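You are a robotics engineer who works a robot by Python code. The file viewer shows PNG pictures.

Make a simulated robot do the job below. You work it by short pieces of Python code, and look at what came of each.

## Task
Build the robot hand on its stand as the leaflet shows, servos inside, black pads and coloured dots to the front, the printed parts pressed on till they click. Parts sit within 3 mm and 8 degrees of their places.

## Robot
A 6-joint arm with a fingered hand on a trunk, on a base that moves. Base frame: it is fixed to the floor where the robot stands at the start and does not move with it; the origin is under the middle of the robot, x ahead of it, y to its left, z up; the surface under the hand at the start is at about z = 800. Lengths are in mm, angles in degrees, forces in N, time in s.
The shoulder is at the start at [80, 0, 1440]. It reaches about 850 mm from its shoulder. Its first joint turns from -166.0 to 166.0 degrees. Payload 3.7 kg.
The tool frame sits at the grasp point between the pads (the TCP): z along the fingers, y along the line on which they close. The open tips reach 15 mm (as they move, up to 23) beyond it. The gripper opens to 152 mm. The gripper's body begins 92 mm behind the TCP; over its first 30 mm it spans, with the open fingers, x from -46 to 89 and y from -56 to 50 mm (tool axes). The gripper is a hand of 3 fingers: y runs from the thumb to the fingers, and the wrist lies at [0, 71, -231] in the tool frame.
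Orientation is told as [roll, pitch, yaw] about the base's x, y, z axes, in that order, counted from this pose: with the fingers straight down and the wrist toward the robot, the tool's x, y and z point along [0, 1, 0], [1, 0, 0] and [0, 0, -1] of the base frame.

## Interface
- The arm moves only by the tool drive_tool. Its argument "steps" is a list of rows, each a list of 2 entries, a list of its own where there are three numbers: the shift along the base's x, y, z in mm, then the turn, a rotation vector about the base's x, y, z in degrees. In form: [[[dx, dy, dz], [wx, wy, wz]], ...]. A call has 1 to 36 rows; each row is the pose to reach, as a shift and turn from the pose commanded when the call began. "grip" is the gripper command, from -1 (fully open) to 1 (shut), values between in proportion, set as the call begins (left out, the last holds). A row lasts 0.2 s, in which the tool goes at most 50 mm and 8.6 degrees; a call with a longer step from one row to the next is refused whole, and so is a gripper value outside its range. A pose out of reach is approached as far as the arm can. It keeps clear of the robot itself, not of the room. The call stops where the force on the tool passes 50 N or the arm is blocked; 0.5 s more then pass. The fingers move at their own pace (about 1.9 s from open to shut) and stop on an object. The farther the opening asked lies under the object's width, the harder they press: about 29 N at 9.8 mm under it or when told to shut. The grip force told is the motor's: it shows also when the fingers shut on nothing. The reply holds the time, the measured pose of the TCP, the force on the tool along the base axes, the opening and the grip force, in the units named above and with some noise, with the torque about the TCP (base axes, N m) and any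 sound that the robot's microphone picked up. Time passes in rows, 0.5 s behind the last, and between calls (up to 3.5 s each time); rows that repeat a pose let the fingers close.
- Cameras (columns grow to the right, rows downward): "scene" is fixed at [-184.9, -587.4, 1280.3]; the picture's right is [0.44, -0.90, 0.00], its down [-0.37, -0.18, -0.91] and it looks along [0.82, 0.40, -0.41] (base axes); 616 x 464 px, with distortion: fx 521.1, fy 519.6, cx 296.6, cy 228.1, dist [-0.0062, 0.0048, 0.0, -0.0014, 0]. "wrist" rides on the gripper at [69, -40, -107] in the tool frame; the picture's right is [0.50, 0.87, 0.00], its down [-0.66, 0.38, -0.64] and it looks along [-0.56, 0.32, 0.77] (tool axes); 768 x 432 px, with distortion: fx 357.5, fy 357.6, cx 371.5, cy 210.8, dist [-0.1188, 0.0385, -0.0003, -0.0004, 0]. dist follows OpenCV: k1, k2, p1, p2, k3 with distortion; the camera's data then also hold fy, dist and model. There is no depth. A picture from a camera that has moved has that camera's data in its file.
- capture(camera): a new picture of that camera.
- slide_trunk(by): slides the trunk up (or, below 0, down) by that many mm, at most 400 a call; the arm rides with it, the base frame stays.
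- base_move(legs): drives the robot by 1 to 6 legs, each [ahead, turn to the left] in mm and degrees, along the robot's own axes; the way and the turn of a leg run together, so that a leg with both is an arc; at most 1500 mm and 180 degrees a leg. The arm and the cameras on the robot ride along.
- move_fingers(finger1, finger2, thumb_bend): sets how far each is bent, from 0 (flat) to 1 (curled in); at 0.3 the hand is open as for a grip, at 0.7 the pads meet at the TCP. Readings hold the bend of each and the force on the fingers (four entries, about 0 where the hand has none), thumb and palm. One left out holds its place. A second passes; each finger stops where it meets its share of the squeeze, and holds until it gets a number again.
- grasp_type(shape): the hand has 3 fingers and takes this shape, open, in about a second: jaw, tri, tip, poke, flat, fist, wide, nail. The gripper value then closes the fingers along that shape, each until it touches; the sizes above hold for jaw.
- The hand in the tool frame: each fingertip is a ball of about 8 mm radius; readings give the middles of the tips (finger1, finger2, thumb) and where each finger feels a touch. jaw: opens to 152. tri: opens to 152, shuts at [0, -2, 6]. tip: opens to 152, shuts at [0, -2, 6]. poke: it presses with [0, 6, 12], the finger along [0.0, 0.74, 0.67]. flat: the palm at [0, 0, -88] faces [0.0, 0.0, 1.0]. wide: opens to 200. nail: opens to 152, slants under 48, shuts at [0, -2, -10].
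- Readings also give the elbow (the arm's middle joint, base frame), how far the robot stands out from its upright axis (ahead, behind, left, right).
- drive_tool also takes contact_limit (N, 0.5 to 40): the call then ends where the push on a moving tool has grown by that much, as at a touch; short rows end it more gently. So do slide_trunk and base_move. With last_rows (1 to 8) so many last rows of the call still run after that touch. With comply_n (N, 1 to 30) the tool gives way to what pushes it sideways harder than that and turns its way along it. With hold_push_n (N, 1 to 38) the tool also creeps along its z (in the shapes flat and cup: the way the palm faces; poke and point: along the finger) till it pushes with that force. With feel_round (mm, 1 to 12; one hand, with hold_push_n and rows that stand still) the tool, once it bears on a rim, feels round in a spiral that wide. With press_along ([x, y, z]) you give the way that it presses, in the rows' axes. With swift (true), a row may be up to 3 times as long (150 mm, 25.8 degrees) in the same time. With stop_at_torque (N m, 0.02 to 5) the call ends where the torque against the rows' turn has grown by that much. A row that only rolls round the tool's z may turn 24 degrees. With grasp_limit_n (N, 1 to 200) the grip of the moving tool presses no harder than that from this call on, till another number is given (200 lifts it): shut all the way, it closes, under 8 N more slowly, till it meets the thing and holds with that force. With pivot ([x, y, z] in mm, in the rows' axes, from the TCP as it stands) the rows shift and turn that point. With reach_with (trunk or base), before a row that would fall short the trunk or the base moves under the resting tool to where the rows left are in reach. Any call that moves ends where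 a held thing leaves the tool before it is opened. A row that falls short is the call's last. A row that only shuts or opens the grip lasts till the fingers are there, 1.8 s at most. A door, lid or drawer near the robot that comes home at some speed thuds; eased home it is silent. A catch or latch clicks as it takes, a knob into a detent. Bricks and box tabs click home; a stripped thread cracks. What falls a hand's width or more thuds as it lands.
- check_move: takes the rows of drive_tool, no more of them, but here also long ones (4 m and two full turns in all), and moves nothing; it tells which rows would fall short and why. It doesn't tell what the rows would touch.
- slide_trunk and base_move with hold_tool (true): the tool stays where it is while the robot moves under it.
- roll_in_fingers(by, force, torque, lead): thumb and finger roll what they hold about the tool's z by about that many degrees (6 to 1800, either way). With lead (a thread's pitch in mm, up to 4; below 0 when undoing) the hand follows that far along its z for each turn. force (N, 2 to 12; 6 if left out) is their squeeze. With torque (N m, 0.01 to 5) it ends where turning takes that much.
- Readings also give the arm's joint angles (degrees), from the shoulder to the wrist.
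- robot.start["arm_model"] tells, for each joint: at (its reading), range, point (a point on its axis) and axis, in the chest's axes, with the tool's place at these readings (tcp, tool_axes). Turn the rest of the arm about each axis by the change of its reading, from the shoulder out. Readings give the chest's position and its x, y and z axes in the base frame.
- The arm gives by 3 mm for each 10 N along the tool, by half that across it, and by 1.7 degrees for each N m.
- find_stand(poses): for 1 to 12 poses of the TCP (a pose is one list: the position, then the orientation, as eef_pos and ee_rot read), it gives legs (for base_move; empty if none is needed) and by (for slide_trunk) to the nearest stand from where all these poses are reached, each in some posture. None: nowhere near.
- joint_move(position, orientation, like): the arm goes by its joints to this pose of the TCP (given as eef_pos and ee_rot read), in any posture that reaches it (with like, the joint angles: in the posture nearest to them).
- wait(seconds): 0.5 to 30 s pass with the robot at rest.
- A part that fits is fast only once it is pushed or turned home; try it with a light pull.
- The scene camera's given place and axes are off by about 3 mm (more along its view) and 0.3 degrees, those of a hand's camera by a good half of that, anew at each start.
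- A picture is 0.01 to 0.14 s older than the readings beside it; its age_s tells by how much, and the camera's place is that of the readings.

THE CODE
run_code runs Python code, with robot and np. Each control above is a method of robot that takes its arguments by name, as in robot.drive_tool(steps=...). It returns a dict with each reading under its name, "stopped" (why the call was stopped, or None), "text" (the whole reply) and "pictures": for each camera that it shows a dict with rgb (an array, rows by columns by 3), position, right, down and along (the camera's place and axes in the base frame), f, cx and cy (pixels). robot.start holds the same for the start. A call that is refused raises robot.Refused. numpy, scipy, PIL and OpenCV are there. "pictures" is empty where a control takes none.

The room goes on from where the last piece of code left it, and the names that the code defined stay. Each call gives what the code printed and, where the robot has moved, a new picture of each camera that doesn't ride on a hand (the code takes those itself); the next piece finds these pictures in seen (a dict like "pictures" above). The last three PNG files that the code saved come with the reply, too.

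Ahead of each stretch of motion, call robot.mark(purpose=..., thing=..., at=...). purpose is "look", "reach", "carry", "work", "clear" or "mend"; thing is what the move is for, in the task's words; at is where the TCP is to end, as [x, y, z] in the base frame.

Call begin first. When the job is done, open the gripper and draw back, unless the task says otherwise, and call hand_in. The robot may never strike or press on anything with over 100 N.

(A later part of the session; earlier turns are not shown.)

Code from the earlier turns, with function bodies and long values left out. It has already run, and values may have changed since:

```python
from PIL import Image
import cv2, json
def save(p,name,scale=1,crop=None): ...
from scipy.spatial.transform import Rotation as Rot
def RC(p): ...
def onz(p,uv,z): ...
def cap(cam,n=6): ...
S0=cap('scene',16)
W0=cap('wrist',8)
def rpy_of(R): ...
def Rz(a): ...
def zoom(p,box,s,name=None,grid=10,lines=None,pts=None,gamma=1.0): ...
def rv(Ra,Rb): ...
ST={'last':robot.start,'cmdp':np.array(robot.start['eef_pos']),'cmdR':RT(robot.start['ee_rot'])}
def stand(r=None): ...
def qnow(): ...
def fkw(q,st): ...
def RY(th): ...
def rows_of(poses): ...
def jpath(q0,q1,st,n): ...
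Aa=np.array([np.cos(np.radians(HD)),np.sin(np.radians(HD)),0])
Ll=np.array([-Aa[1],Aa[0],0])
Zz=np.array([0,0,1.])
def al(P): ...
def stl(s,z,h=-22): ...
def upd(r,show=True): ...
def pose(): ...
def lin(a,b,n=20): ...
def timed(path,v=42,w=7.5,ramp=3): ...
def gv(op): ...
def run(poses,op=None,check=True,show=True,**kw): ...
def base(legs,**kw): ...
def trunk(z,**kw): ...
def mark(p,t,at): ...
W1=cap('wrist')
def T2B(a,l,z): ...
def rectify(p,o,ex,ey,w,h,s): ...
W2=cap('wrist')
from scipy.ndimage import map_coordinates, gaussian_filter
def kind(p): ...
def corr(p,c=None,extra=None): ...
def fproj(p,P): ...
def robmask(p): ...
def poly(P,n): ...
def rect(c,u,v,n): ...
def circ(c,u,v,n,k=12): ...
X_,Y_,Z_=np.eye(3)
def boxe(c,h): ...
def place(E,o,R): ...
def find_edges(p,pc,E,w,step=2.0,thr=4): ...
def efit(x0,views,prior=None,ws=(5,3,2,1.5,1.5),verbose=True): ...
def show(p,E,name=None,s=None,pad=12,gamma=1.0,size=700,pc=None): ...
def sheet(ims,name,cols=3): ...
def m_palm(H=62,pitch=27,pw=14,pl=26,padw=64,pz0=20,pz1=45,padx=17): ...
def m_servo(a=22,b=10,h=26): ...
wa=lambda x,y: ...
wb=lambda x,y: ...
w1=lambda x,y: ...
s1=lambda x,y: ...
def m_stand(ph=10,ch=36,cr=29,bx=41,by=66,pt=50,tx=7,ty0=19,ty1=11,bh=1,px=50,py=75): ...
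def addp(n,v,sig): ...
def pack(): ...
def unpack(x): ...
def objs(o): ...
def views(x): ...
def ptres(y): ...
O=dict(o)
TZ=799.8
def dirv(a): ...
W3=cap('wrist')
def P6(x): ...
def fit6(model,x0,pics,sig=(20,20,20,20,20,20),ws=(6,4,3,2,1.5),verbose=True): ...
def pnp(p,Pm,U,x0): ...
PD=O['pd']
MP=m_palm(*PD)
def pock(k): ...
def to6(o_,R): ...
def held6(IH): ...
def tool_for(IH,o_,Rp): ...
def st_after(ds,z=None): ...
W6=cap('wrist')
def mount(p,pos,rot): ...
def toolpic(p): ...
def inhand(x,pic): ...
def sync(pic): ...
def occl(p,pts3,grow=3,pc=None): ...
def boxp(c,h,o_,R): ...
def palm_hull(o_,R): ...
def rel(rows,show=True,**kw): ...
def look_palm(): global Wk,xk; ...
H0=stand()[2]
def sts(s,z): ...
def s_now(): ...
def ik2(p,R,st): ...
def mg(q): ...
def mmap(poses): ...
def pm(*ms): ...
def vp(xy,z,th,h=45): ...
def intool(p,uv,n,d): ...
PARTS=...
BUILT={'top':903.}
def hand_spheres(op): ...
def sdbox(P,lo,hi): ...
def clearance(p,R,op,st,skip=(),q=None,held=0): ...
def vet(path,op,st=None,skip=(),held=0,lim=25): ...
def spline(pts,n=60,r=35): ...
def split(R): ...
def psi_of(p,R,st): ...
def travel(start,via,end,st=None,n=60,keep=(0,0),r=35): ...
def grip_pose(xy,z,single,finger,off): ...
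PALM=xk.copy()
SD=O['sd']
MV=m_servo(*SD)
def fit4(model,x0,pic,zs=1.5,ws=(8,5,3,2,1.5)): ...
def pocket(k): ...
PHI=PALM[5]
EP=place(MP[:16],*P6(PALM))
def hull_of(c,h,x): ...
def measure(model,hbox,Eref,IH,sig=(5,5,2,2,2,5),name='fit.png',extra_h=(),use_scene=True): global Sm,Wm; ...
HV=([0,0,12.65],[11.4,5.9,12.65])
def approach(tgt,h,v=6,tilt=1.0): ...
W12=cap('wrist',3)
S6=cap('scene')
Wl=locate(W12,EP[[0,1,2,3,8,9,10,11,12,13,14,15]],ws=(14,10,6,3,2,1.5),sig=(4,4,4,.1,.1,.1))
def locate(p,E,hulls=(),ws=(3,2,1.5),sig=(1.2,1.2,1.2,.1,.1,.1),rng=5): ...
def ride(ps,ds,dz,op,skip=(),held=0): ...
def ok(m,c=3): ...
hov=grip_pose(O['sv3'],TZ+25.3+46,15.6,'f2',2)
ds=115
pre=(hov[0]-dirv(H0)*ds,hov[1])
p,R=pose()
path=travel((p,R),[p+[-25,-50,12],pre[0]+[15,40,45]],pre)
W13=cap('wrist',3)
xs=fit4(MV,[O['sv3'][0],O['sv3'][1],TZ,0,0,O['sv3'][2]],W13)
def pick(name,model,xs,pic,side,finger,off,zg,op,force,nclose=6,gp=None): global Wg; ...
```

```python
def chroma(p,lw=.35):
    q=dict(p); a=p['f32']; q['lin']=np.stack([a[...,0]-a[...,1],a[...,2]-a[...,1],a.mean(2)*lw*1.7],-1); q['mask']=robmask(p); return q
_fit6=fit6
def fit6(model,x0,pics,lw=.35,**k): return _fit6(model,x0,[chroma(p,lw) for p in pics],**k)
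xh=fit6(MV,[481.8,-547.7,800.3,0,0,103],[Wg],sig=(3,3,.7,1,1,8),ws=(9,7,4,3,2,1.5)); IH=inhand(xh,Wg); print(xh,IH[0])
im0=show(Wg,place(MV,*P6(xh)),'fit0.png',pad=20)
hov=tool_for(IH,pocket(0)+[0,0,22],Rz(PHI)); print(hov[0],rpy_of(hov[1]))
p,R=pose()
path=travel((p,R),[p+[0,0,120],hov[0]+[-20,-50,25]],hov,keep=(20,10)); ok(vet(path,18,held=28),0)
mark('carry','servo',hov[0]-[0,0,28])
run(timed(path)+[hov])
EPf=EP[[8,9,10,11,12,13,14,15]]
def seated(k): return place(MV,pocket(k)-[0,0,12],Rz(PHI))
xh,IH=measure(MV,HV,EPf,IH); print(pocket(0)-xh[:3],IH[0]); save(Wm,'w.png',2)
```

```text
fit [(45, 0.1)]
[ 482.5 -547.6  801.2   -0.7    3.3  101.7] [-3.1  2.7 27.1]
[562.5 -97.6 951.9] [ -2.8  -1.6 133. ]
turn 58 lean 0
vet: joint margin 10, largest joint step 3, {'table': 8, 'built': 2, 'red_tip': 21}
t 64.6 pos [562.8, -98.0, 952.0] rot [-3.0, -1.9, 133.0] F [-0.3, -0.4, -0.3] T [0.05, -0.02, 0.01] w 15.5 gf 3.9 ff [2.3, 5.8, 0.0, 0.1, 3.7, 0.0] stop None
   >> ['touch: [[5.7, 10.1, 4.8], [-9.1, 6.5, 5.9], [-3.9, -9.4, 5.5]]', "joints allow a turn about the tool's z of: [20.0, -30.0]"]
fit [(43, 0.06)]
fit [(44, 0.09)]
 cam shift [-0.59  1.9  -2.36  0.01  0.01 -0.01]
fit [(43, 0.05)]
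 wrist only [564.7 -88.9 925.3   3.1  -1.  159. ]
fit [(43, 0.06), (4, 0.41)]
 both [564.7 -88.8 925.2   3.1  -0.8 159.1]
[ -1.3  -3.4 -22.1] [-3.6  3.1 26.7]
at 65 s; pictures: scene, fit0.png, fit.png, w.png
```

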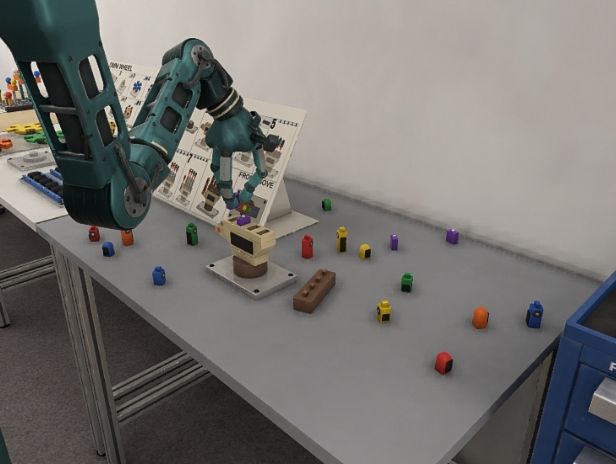

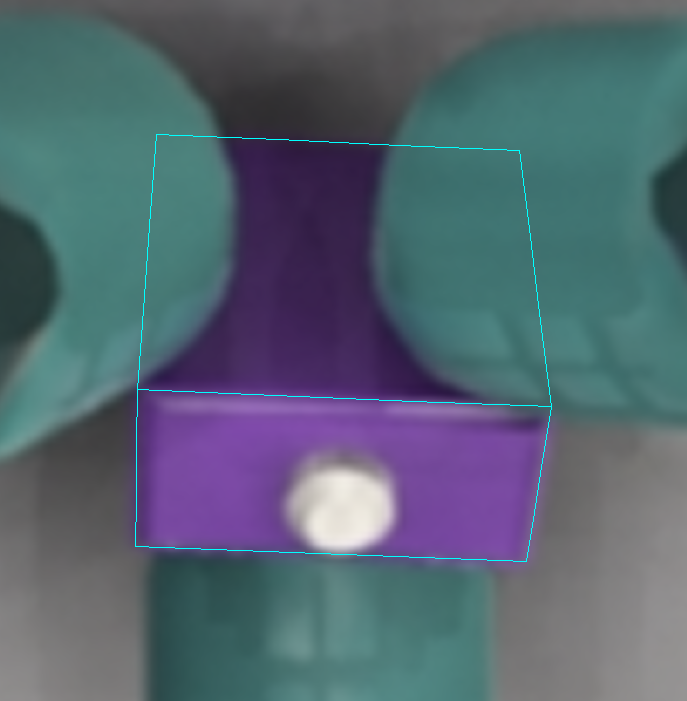

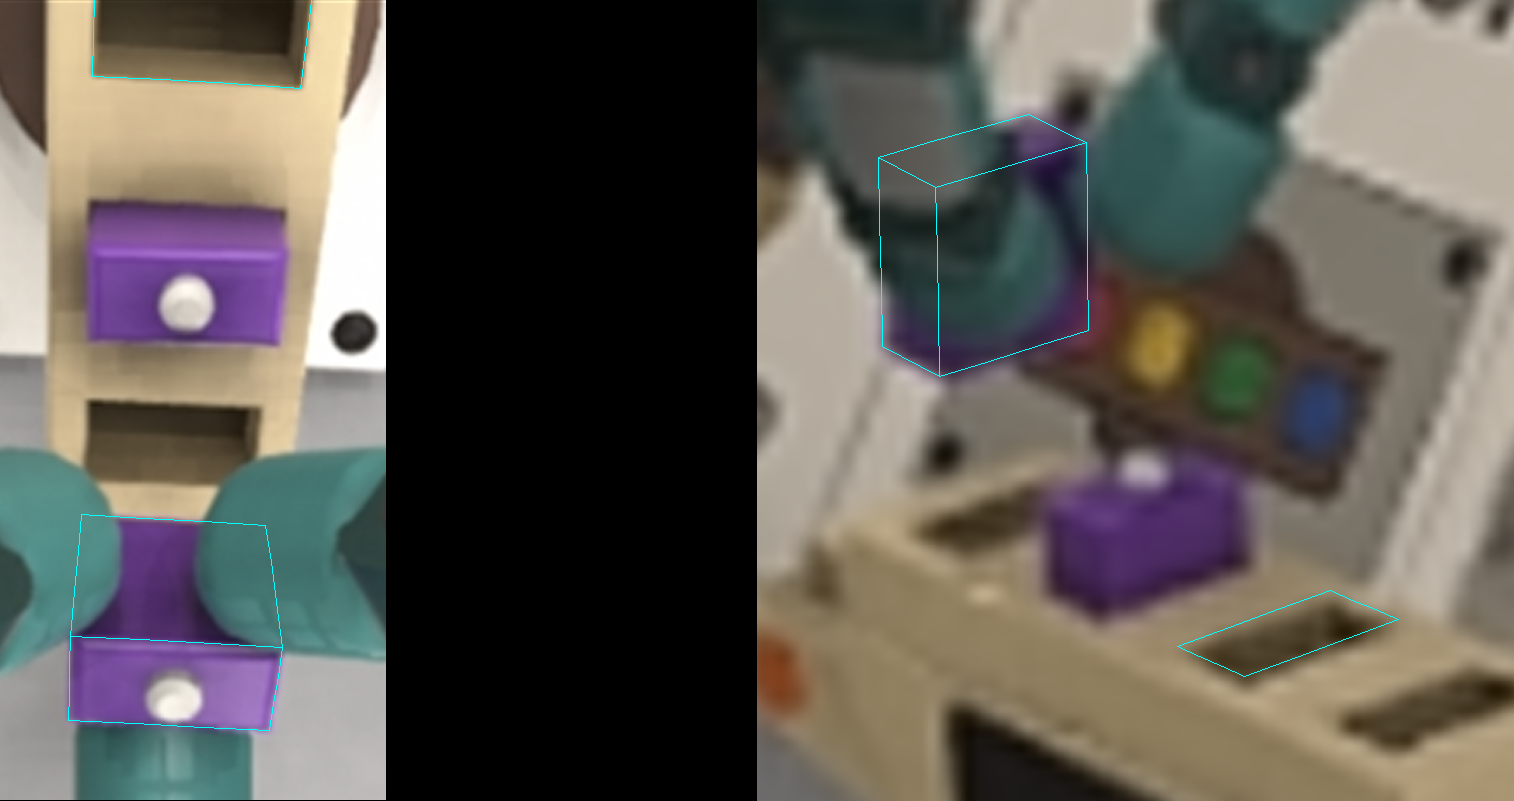

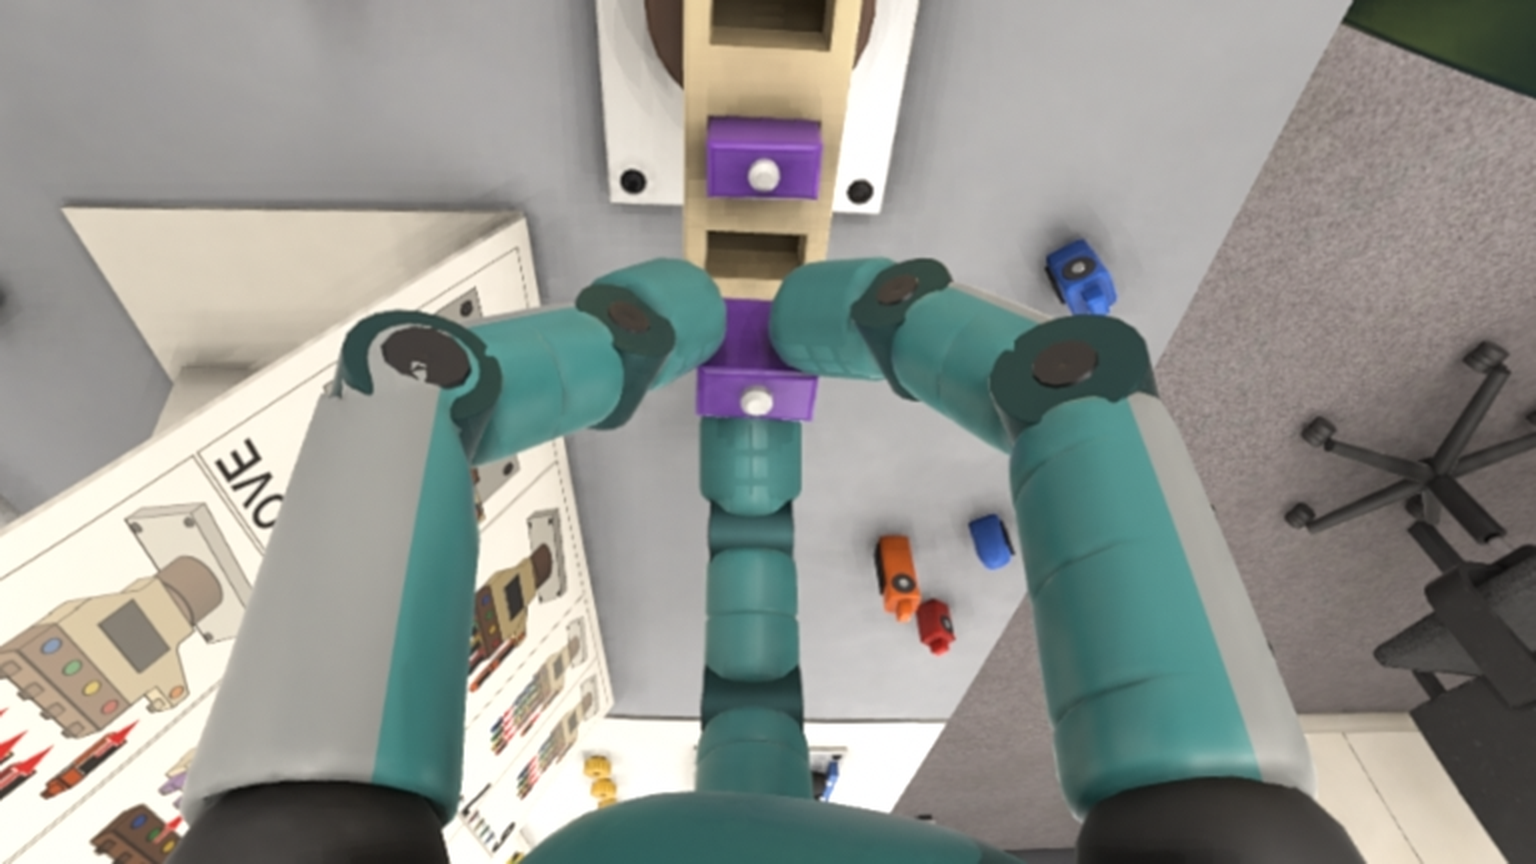

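```python
def robmask(p):
    if 'mask' not in p:
        a=p['f32']; r,g,b=a[...,0],a[...,1],a[...,2]
        m=(g>1.25*r+4)&(b>1.2*r+4)&(b>0.8*g)&(b<1.25*g); k=5 if kind(p)=='wrist' else 2
        p['mask']=cv2.dilate(cv2.morphologyEx(m.astype(np.uint8),cv2.MORPH_OPEN,np.ones((3,3))),np.ones((k,k)))
    return p['mask']
Eall=place(MP,*P6(PALM))
e=efit(np.zeros(3),lambda y:[(S,corr(S,None,np.r_[y,0,0,0]),Eall[[0,1,2,3,8,9,10,11,12,13,14,15,16,17,18,19]]) for S in(S6,Sm)],lambda y:y/2*.3,ws=(2,1.5,1.2)); print(e); SOFF=e
def sloc(S): q=dict(S); q['position']=S['position']+SOFF; return q
def measure(model,hbox,Eref,IH,sig=(5,5,1,1.5,1.5,5),name='fit.png',extra_h=(),use_scene=True,new=True,lw=.35):
    global Wm,Sm,Wraw,Sraw
    if new: Wraw=cap('wrist',3);Sraw=cap('scene',10)
    W=Wraw;Sm=sloc(Sraw); sync(W); x0=held6(IH)
    xx=fit6(model,x0,[W],sig=sig,ws=(5,3,2,1.5),verbose=False,lw=lw)
    Wm=locate(W,Eref,[hull_of(*hbox,xx)]+list(extra_h)); I=inhand(xx,W); sync(Wm); x0=held6(I)
    x1=fit6(model,x0,[Wm],sig=sig,ws=(2,1.5),verbose=False,lw=lw); print(' wrist only',x1)
    x2=fit6(model,x1,[Wm,Sm,Sm],sig=sig,ws=(1.5,1.5,1.2),lw=lw); print(' both',x2)
    x=x2 if use_scene else x1
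    E=place(model,*P6(x)); near=Eref[np.linalg.norm(Eref[:,0]-x[:3],axis=1)<75]
    sheet([show(Wm,np.r_[E,near],size=800,pad=20),show(Sm,np.r_[E,near],size=800,pad=8)],name)
    return x,inhand(x,Wm)
Wraw,Sraw=Wm,Sm
EO=place(rect([0,0,PD[0]-.6],X_*17,Y_*54.5,Z_)[1::2],*P6(PALM))
EPf=EP[[0,1,2,3,8,9,10,11,12,13,14,15]]
xh,IH=measure(MV,HV,EPf,IH,new=False,name='fit0.png'); print(pocket(0)-xh[:3],IH[0])
approach(pocket(0),5,v=8)
xh,IH=measure(MV,HV,EPf,IH); print(pocket(0)-xh[:3],IH[0])
```

```text
fit [(56, 0.1), (56, 0.11)]
[ 3.6  2.  -0.7]
fit [(92, 0.09)]
 cam shift [-0.05  0.03 -0.07 -0.    0.   -0.12]
 wrist only [564.9 -88.9 925.3   3.1  -1.1 158.9]
fit [(43, 0.05), (5, 0.17), (5, 0.17)]
 both [564.9 -89.  925.4   3.   -1.3 158.8]
[ -1.6  -3.1 -22.3] [-3.6  2.8 26.5]
t 66.1 pos [562.0, -97.5, 933.9] rot [0.0, -0.4, 134.0] F [0.3, 0.7, 0.0] T [0.04, 0.0, 0.01] w 16.7 gf 4.2 ff [2.1, 5.1, 0.0, 0.0, 3.2, 0.0] stop None
   >> ['touch: [[5.2, 10.4, 6.3], [-9.4, 6.2, 5.7], [-4.4, -9.3, 5.2]]', "joints allow a turn about the tool's z of: [30.0, -30.0]"]
fit [(95, 0.19)]
 cam shift [-0.11  1.71 -0.94 -0.    0.01 -0.01]
 wrist only [563.7 -92.2 907.8  -1.9  -0.2 160.5]
fit [(51, 0.06), (16, 0.3), (16, 0.3)]
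 both [563.9 -92.2 907.6  -2.2  -0.7 160.4]
[-0.6  0.1 -4.6] [-3.5  2.4 26.8]
at 66 s; pictures: scene, fit0.png, fit.png
```

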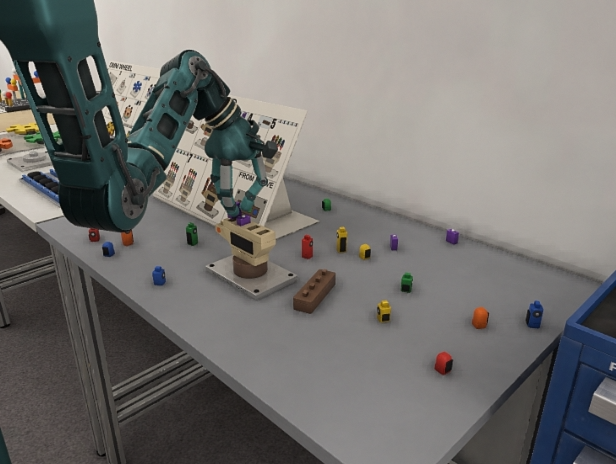

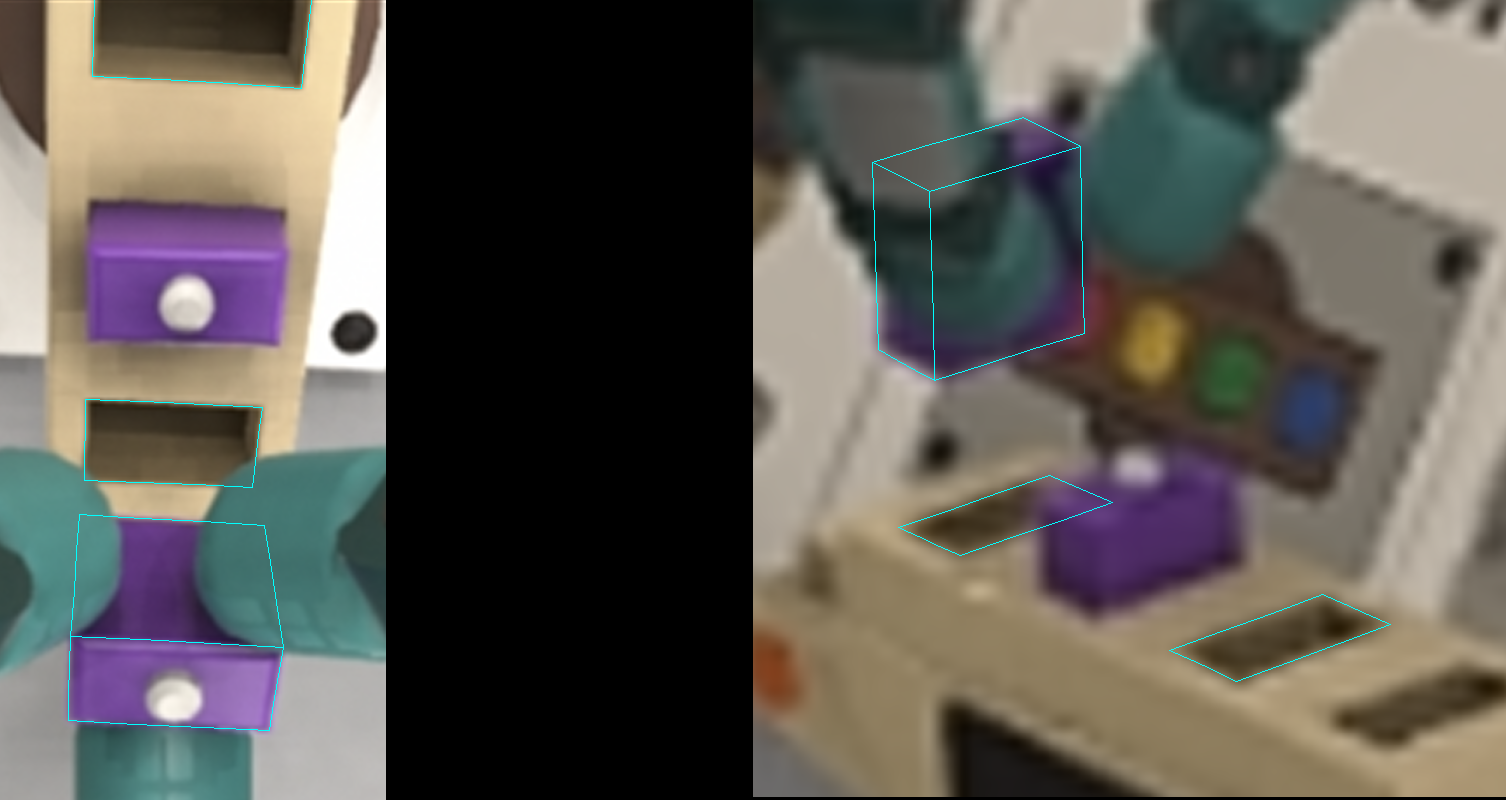

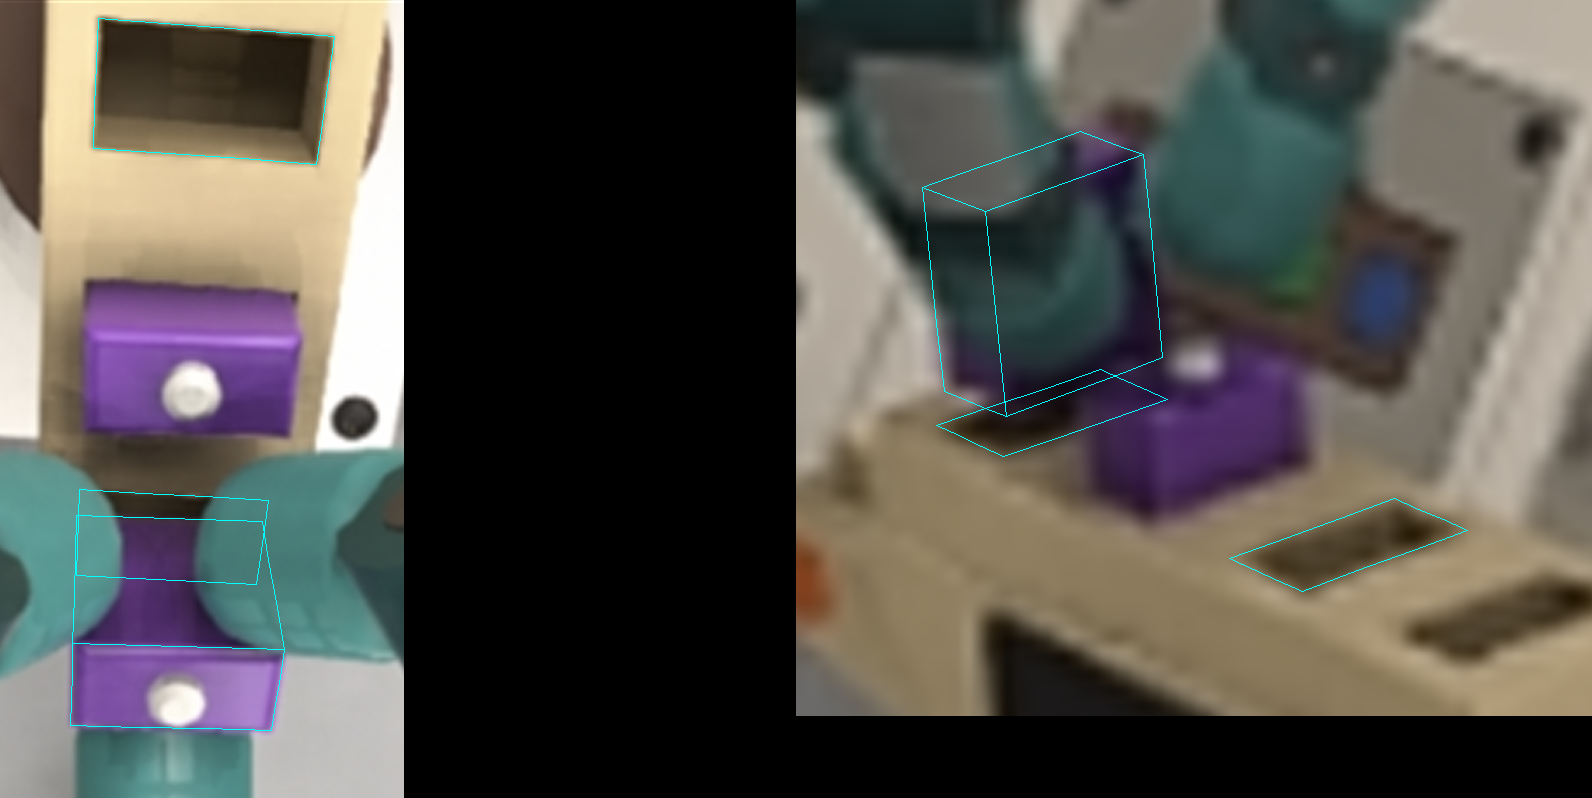

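```python
def lower(tgt,depth,lim=2.5,step=1.5,dyaw=0):
    d=np.array(tgt)-xh[:3]; z0=pose()[0][2]; zr=ST['last']['eef_pos'][2]
    zs=np.arange(step,-d[2]+depth+step-.01,step); zs[-1]=-d[2]+depth
    r=rel([[d[0],d[1],-.5,0,0,dyaw]]+[[d[0],d[1],-z,0,0,dyaw] for z in zs],contact_limit=lim)
    got=zr-r['eef_pos'][2]+d[2]; print('below rim by',round(got,1)); return got,r
mark('work','servo',pose()[0]+[0,0,-11])
got,r=lower(pocket(0),6.5)
xh,IH2=measure(MV,HV,EPf,IH); print(pocket(0)-xh[:3],IH2[0])
```

```text
t 68.1 pos [561.0, -98.2, 928.3] rot [0.0, -0.4, 134.0] F [0.8, 1.1, 0.1] T [0.05, 0.0, 0.0] w 16.8 gf 4.3 ff [2.3, 5.3, 0.0, 0.1, 3.2, 0.0] stop stopped in row 7: the force on the tool changed by as much as was asked; the commanded pose now lies on the row's line, as far along as the tool got
   >> ['touch: [[6.0, 9.9, 4.4], [-9.0, 5.6, 6.6], [-3.3, -9.5, 4.3]]', "joints allow a turn about the tool's z of: [30.0, -30.0]", "stopped in row 7: the force on the tool changed by as much as was asked; the commanded pose now lies on the row's line, as far along as the tool got"]
below rim by 1.0
fit [(84, 0.12)]
 cam shift [ 1.14  1.11 -1.52 -0.   -0.   -0.  ]
 wrist only [563.  -91.5 901.4  -1.8   0.1 160.3]
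fit [(49, 0.05), (12, 0.23), (12, 0.23)]
 both [563.2 -91.6 901.5  -1.9  -0.4 160.2]
[ 0.1 -0.5  1.6] [-3.4  2.5 26.6]
at 68 s; pictures: scene, fit.png
```

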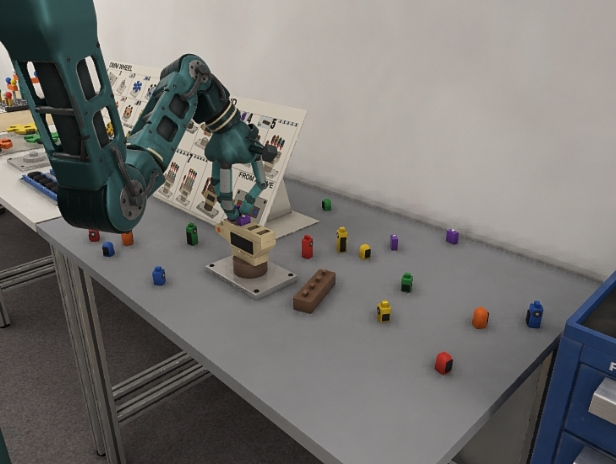

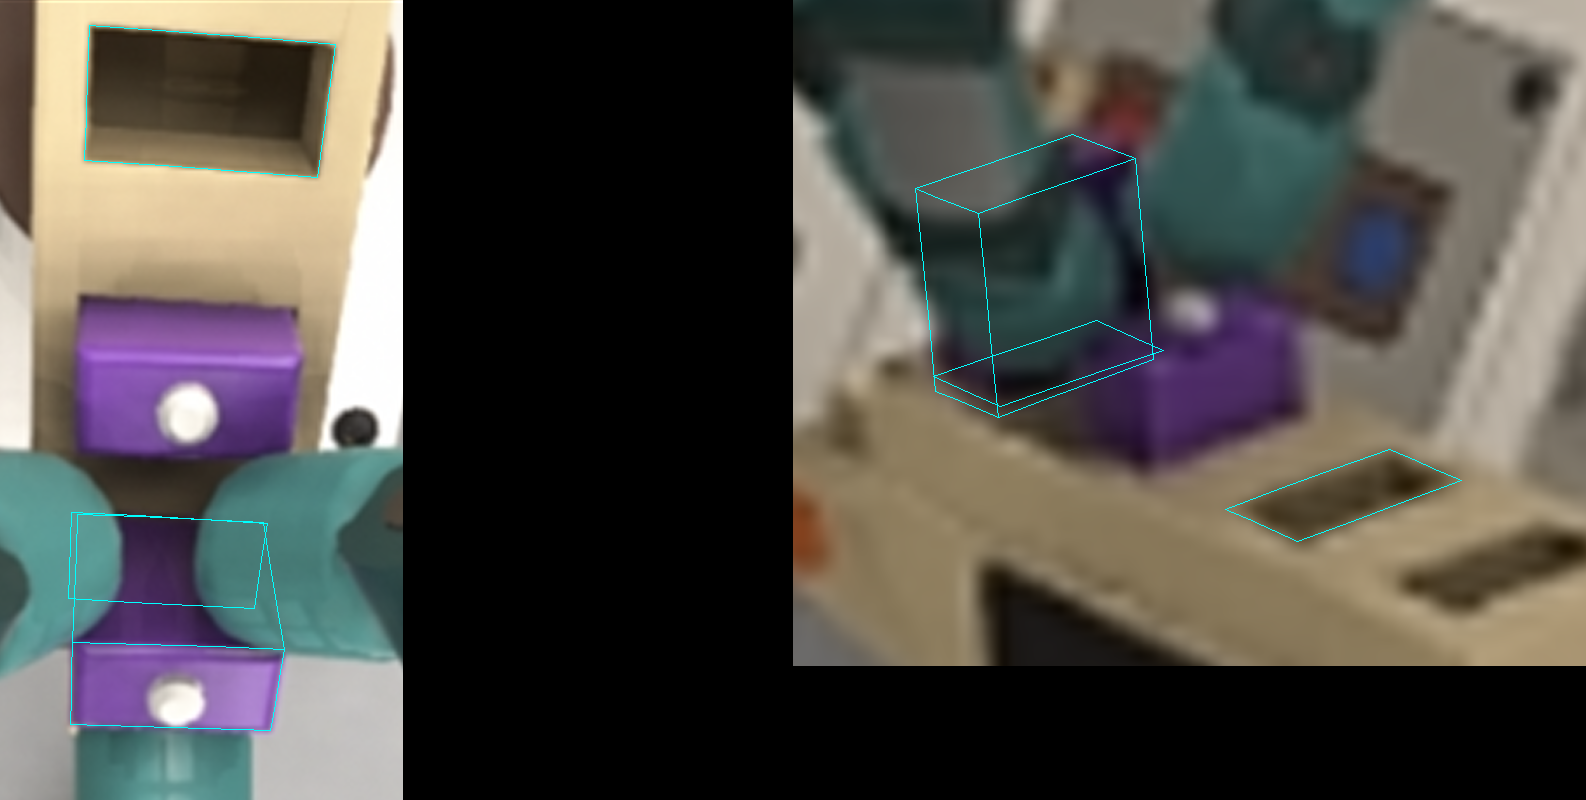

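```python
zoom(Wm,(335,120,420,220),10,'a.png',gamma=.55)
pc=corr(Wm); a=Wm['f32']
for v in range(142,156): print(v,a[v,368:380].mean(0), round(al(onz(pc,(374,v),pocket(0)[2]))[1]-al(pocket(0))[1],2))
zoom(Sraw,(220,190,270,240),18,'b.png',gamma=.6)
```

```text
142 [61.6 53.3 42. ] -9.44
143 [64.1 55.3 43.5] -8.97
144 [65.5 56.6 44.3] -8.49
145 [66.1 56.9 44.4] -8.01
146 [66.  56.6 45.5] -7.53
147 [62.8 52.9 45.4] -7.05
148 [51.8 40.7 40.9] -6.57
149 [47.5 34.  45.4] -6.09
150 [46.8 30.8 52. ] -5.6
151 [46.2 28.3 55.4] -5.11
152 [46.7 28.1 57.6] -4.62
153 [47.6 28.5 58.6] -4.13
154 [48.8 29.2 59.9] -3.63
155 [50.5 30.8 61.8] -3.14
at 68 s; pictures: a.png, b.png
```

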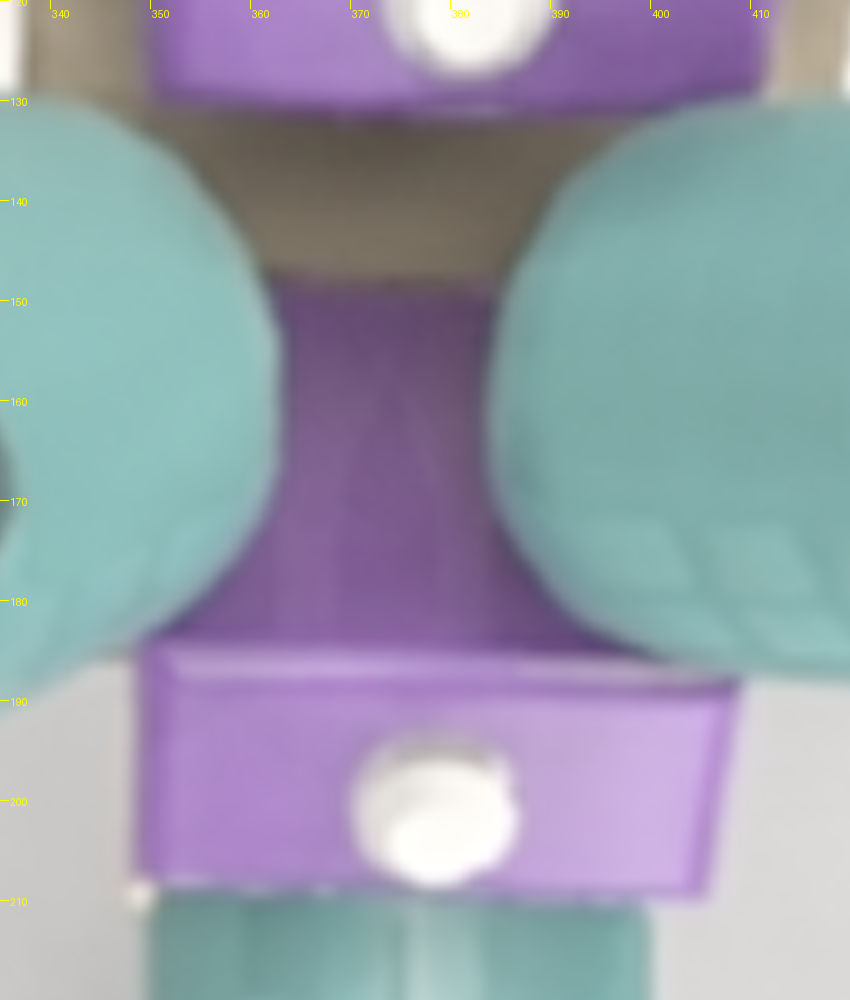

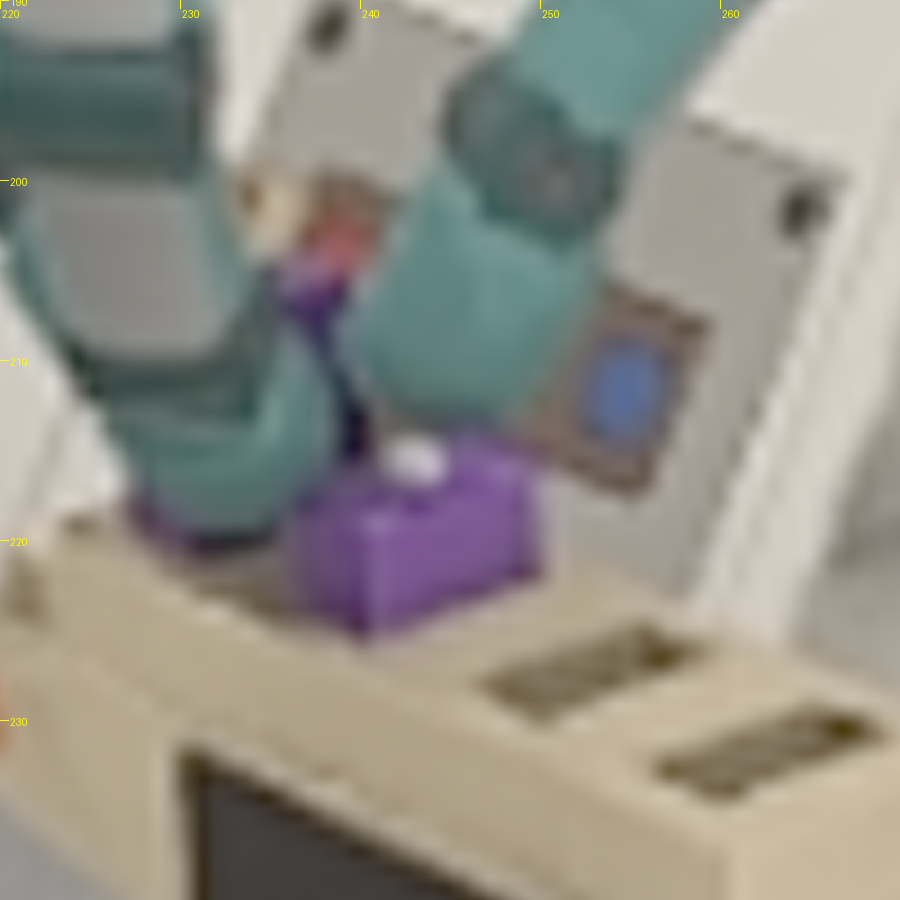

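```python
d=Ll*0.6+Aa*0.3
z0=ST['last']['eef_pos'][2]
r=rel([d*.6,d,d,d,d],hold_push_n=2.2,press_along=[0,0,-1]); print(z0-r['eef_pos'][2])
```

```text
t 69.6 pos [562.9, -99.0, 925.1] rot [0.0, -0.4, 134.0] F [-0.4, -0.4, -0.3] T [-0.02, -0.04, 0.01] w 16.5 gf 4.1 ff [2.3, 5.5, 0.0, 0.1, 3.5, 0.1] stop None
   >> ['mean force: [-0.36, -0.4, -0.16]', 'touch: [[6.0, 9.7, 5.5], [-8.6, 6.2, 6.4], [-3.3, -9.0, 5.6]]', "joints allow a turn about the tool's z of: [30.0, -30.0]"]
3.199999999999932
at 70 s; pictures: scene
```

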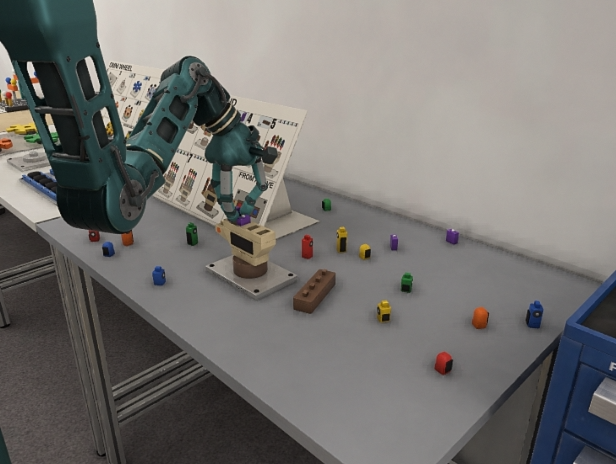

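```python
r=rel([[0,0,-1],[0,0,-2],[0,0,-3]],contact_limit=2)
p,R=pose(); mark('clear','servo',p+[0,0,35])
r=upd(robot.move_fingers(finger2=0.60)); print(r['fingertips'],r['bend'])
run(timed(lin((p,R),(p+[0,0,38],R)),v=15)+[(p+[0,0,38],R)],check=False)
W14=cap('wrist',3); S7=sloc(cap('scene'))
Wl=locate(W14,EP[8:]); E=np.r_[seated(0),seated(1)]
sheet([show(Wl,np.r_[EP,E],size=900),show(S7,np.r_[EP,E],size=900)],'fit.png')
```

```text
t 70.7 pos [561.1, -97.5, 922.9] rot [0.0, -0.4, 134.0] F [0.6, -0.9, 1.1] T [-0.03, 0.03, 0.02] w 16.6 gf 4.7 ff [2.5, 5.2, 0.0, 0.1, 3.8, 0.0] stop None
   >> ['touch: [[5.6, 9.7, 5.6], [-9.2, 6.2, 6.7], [-3.3, -8.6, 5.9]]', "joints allow a turn about the tool's z of: [30.0, -30.0]"]
t 71.6 pos [561.5, -97.6, 922.3] rot [0.0, -0.4, 134.0] F [0.6, -1.9, 1.5] T [-0.02, 0.0, -0.04] w 8.4 gf 0.6 ff [0.5, 0.0, 0.0, 0.0, 1.8, 0.0] stop None
   >> ['mean force: [0.39, -1.49, 0.78]', 'touch: [[5.3, 10.3, 5.8], -, [-2.5, -9.6, 6.0]]']
[[11.0, 7.5, 5.0], [-20.3, 11.8, 5.9], [-0.7, -13.6, 4.8]] [0.68, 0.63, 0.66]
t 72.9 pos [560.2, -98.1, 940.0] rot [0.0, -0.4, 134.0] F [-0.2, 0.6, 0.2] T [0.01, 0.0, 0.01] w 6.5 gf 0.1 ff [0.0, 0.1, 0.0, 0.0, 0.0, 0.1] stop stopped in row 5: the held thing left the tool; the commanded pose is now the measured one
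   >> ["joints allow a turn about the tool's z of: [30.0, -30.0]", 'stopped in row 5: the held thing left the tool; the commanded pose is now the measured one']
fit [(63, 0.14)]
 cam shift [ 0.27  0.65 -0.63  0.    0.   -0.03]
at 73 s; pictures: scene, fit.png
```

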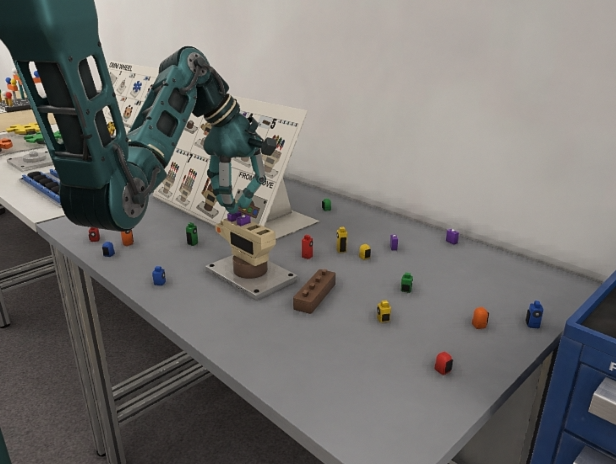

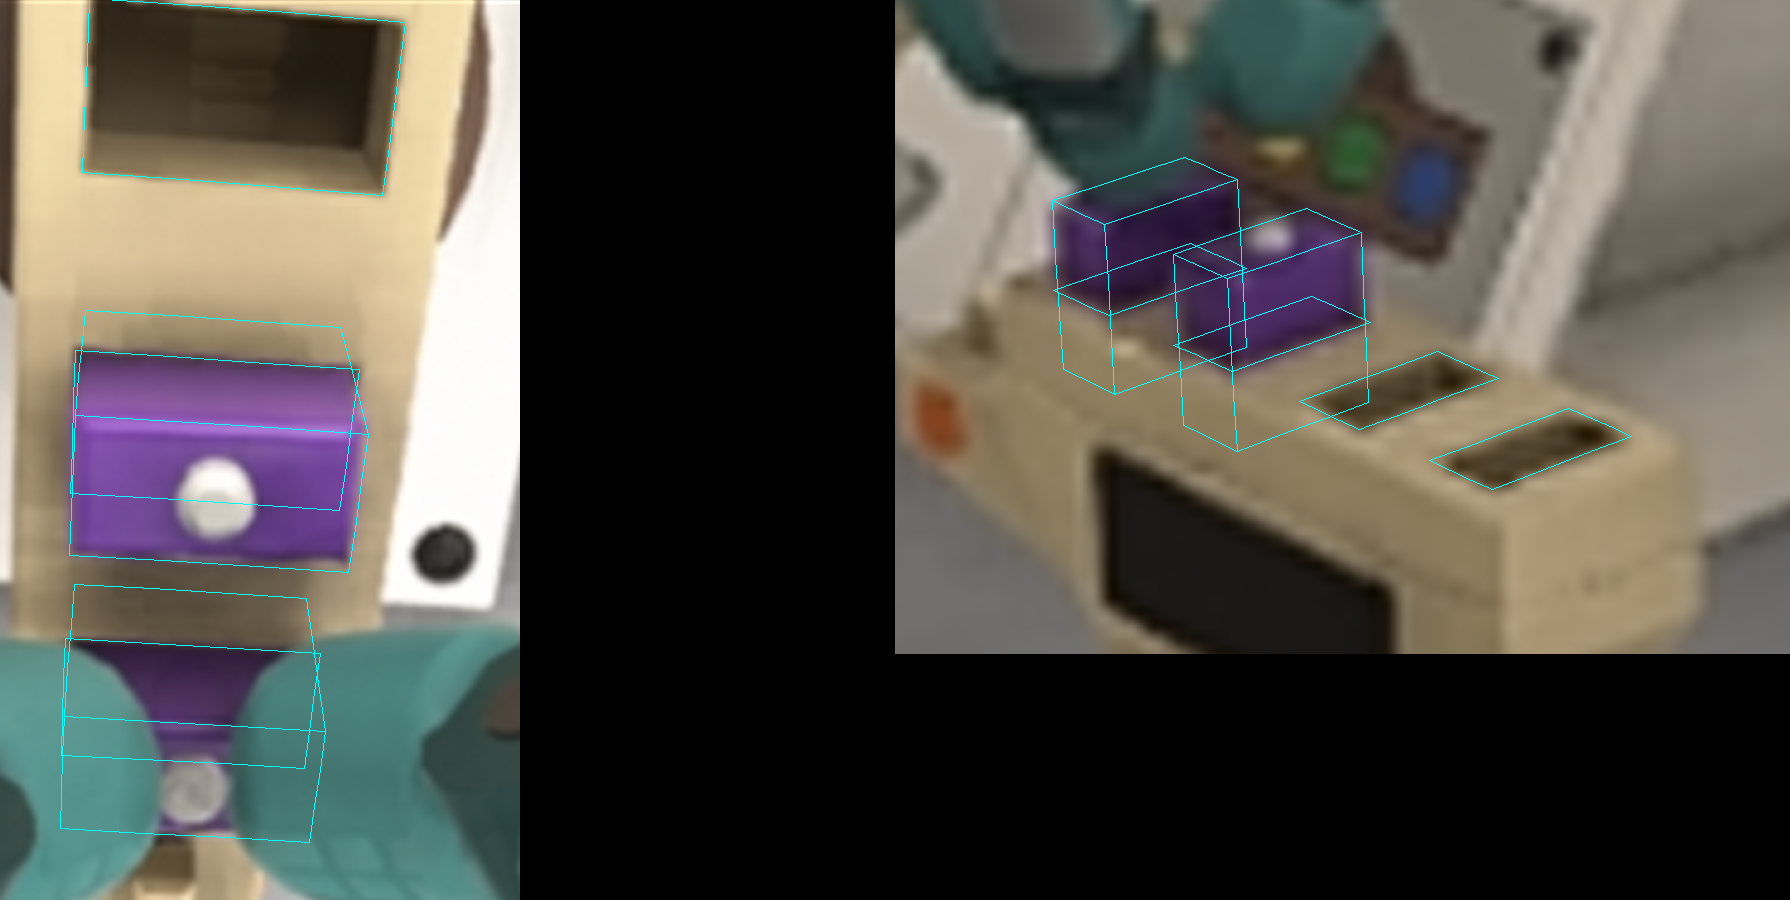

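```python
def wallimg(p,a,l0=250,l1=-450,z0=1150,z1=790,s=.5):
    pc=corr(p); xs,ys=np.meshgrid(np.arange(int((l0-l1)*s))/s,np.arange(int((z0-z1)*s))/s)
    P=T2B(a,l0,z0)+xs[...,None]*(-Ll)+ys[...,None]*(-Zz)
    uv=fproj(pc,P.reshape(-1,3)).reshape(xs.shape+(2,)).astype(np.float32)
    c=(P-pc['position'])@RC(pc).T; bad=(c[...,2]<5)|(np.hypot(c[...,0],c[...,1])/np.maximum(c[...,2],1e-3)>1.6); uv[bad]=-10
    im=cv2.remap(gaussian_filter(p['f32'],(.8,.8,0)),uv[...,0],uv[...,1],cv2.INTER_LINEAR)
    g=im.mean(2); sat=im.max(2)-im.min(2); m=(g>140)&(sat<25)&(im[...,0]>im[...,2]+3); m=cv2.erode(m.astype(np.uint8),np.ones((9,9))).astype(float)
    f=lambda sg: gaussian_filter(g*m,sg)/np.maximum(gaussian_filter(m,sg),1e-3)
    return (f(2)-f(10))*m,m
ims=[Image.fromarray(np.clip(128+wallimg(p,1000)[0]*60,0,255).astype(np.uint8)).resize((700,360)) for p in(S0,W0,W2,W3,W6,W1)]
sheet(ims,'a.png',2)
print('cabinet back corner',al(onz(corr(W0),(473,390),967)))
zoom(W0,(420,230,560,400),6,'b.png',gamma=1.0)
```

```text
cabinet back corner [ 991.8 -490.7  967. ]
at 73 s; pictures: a.png, b.png
```

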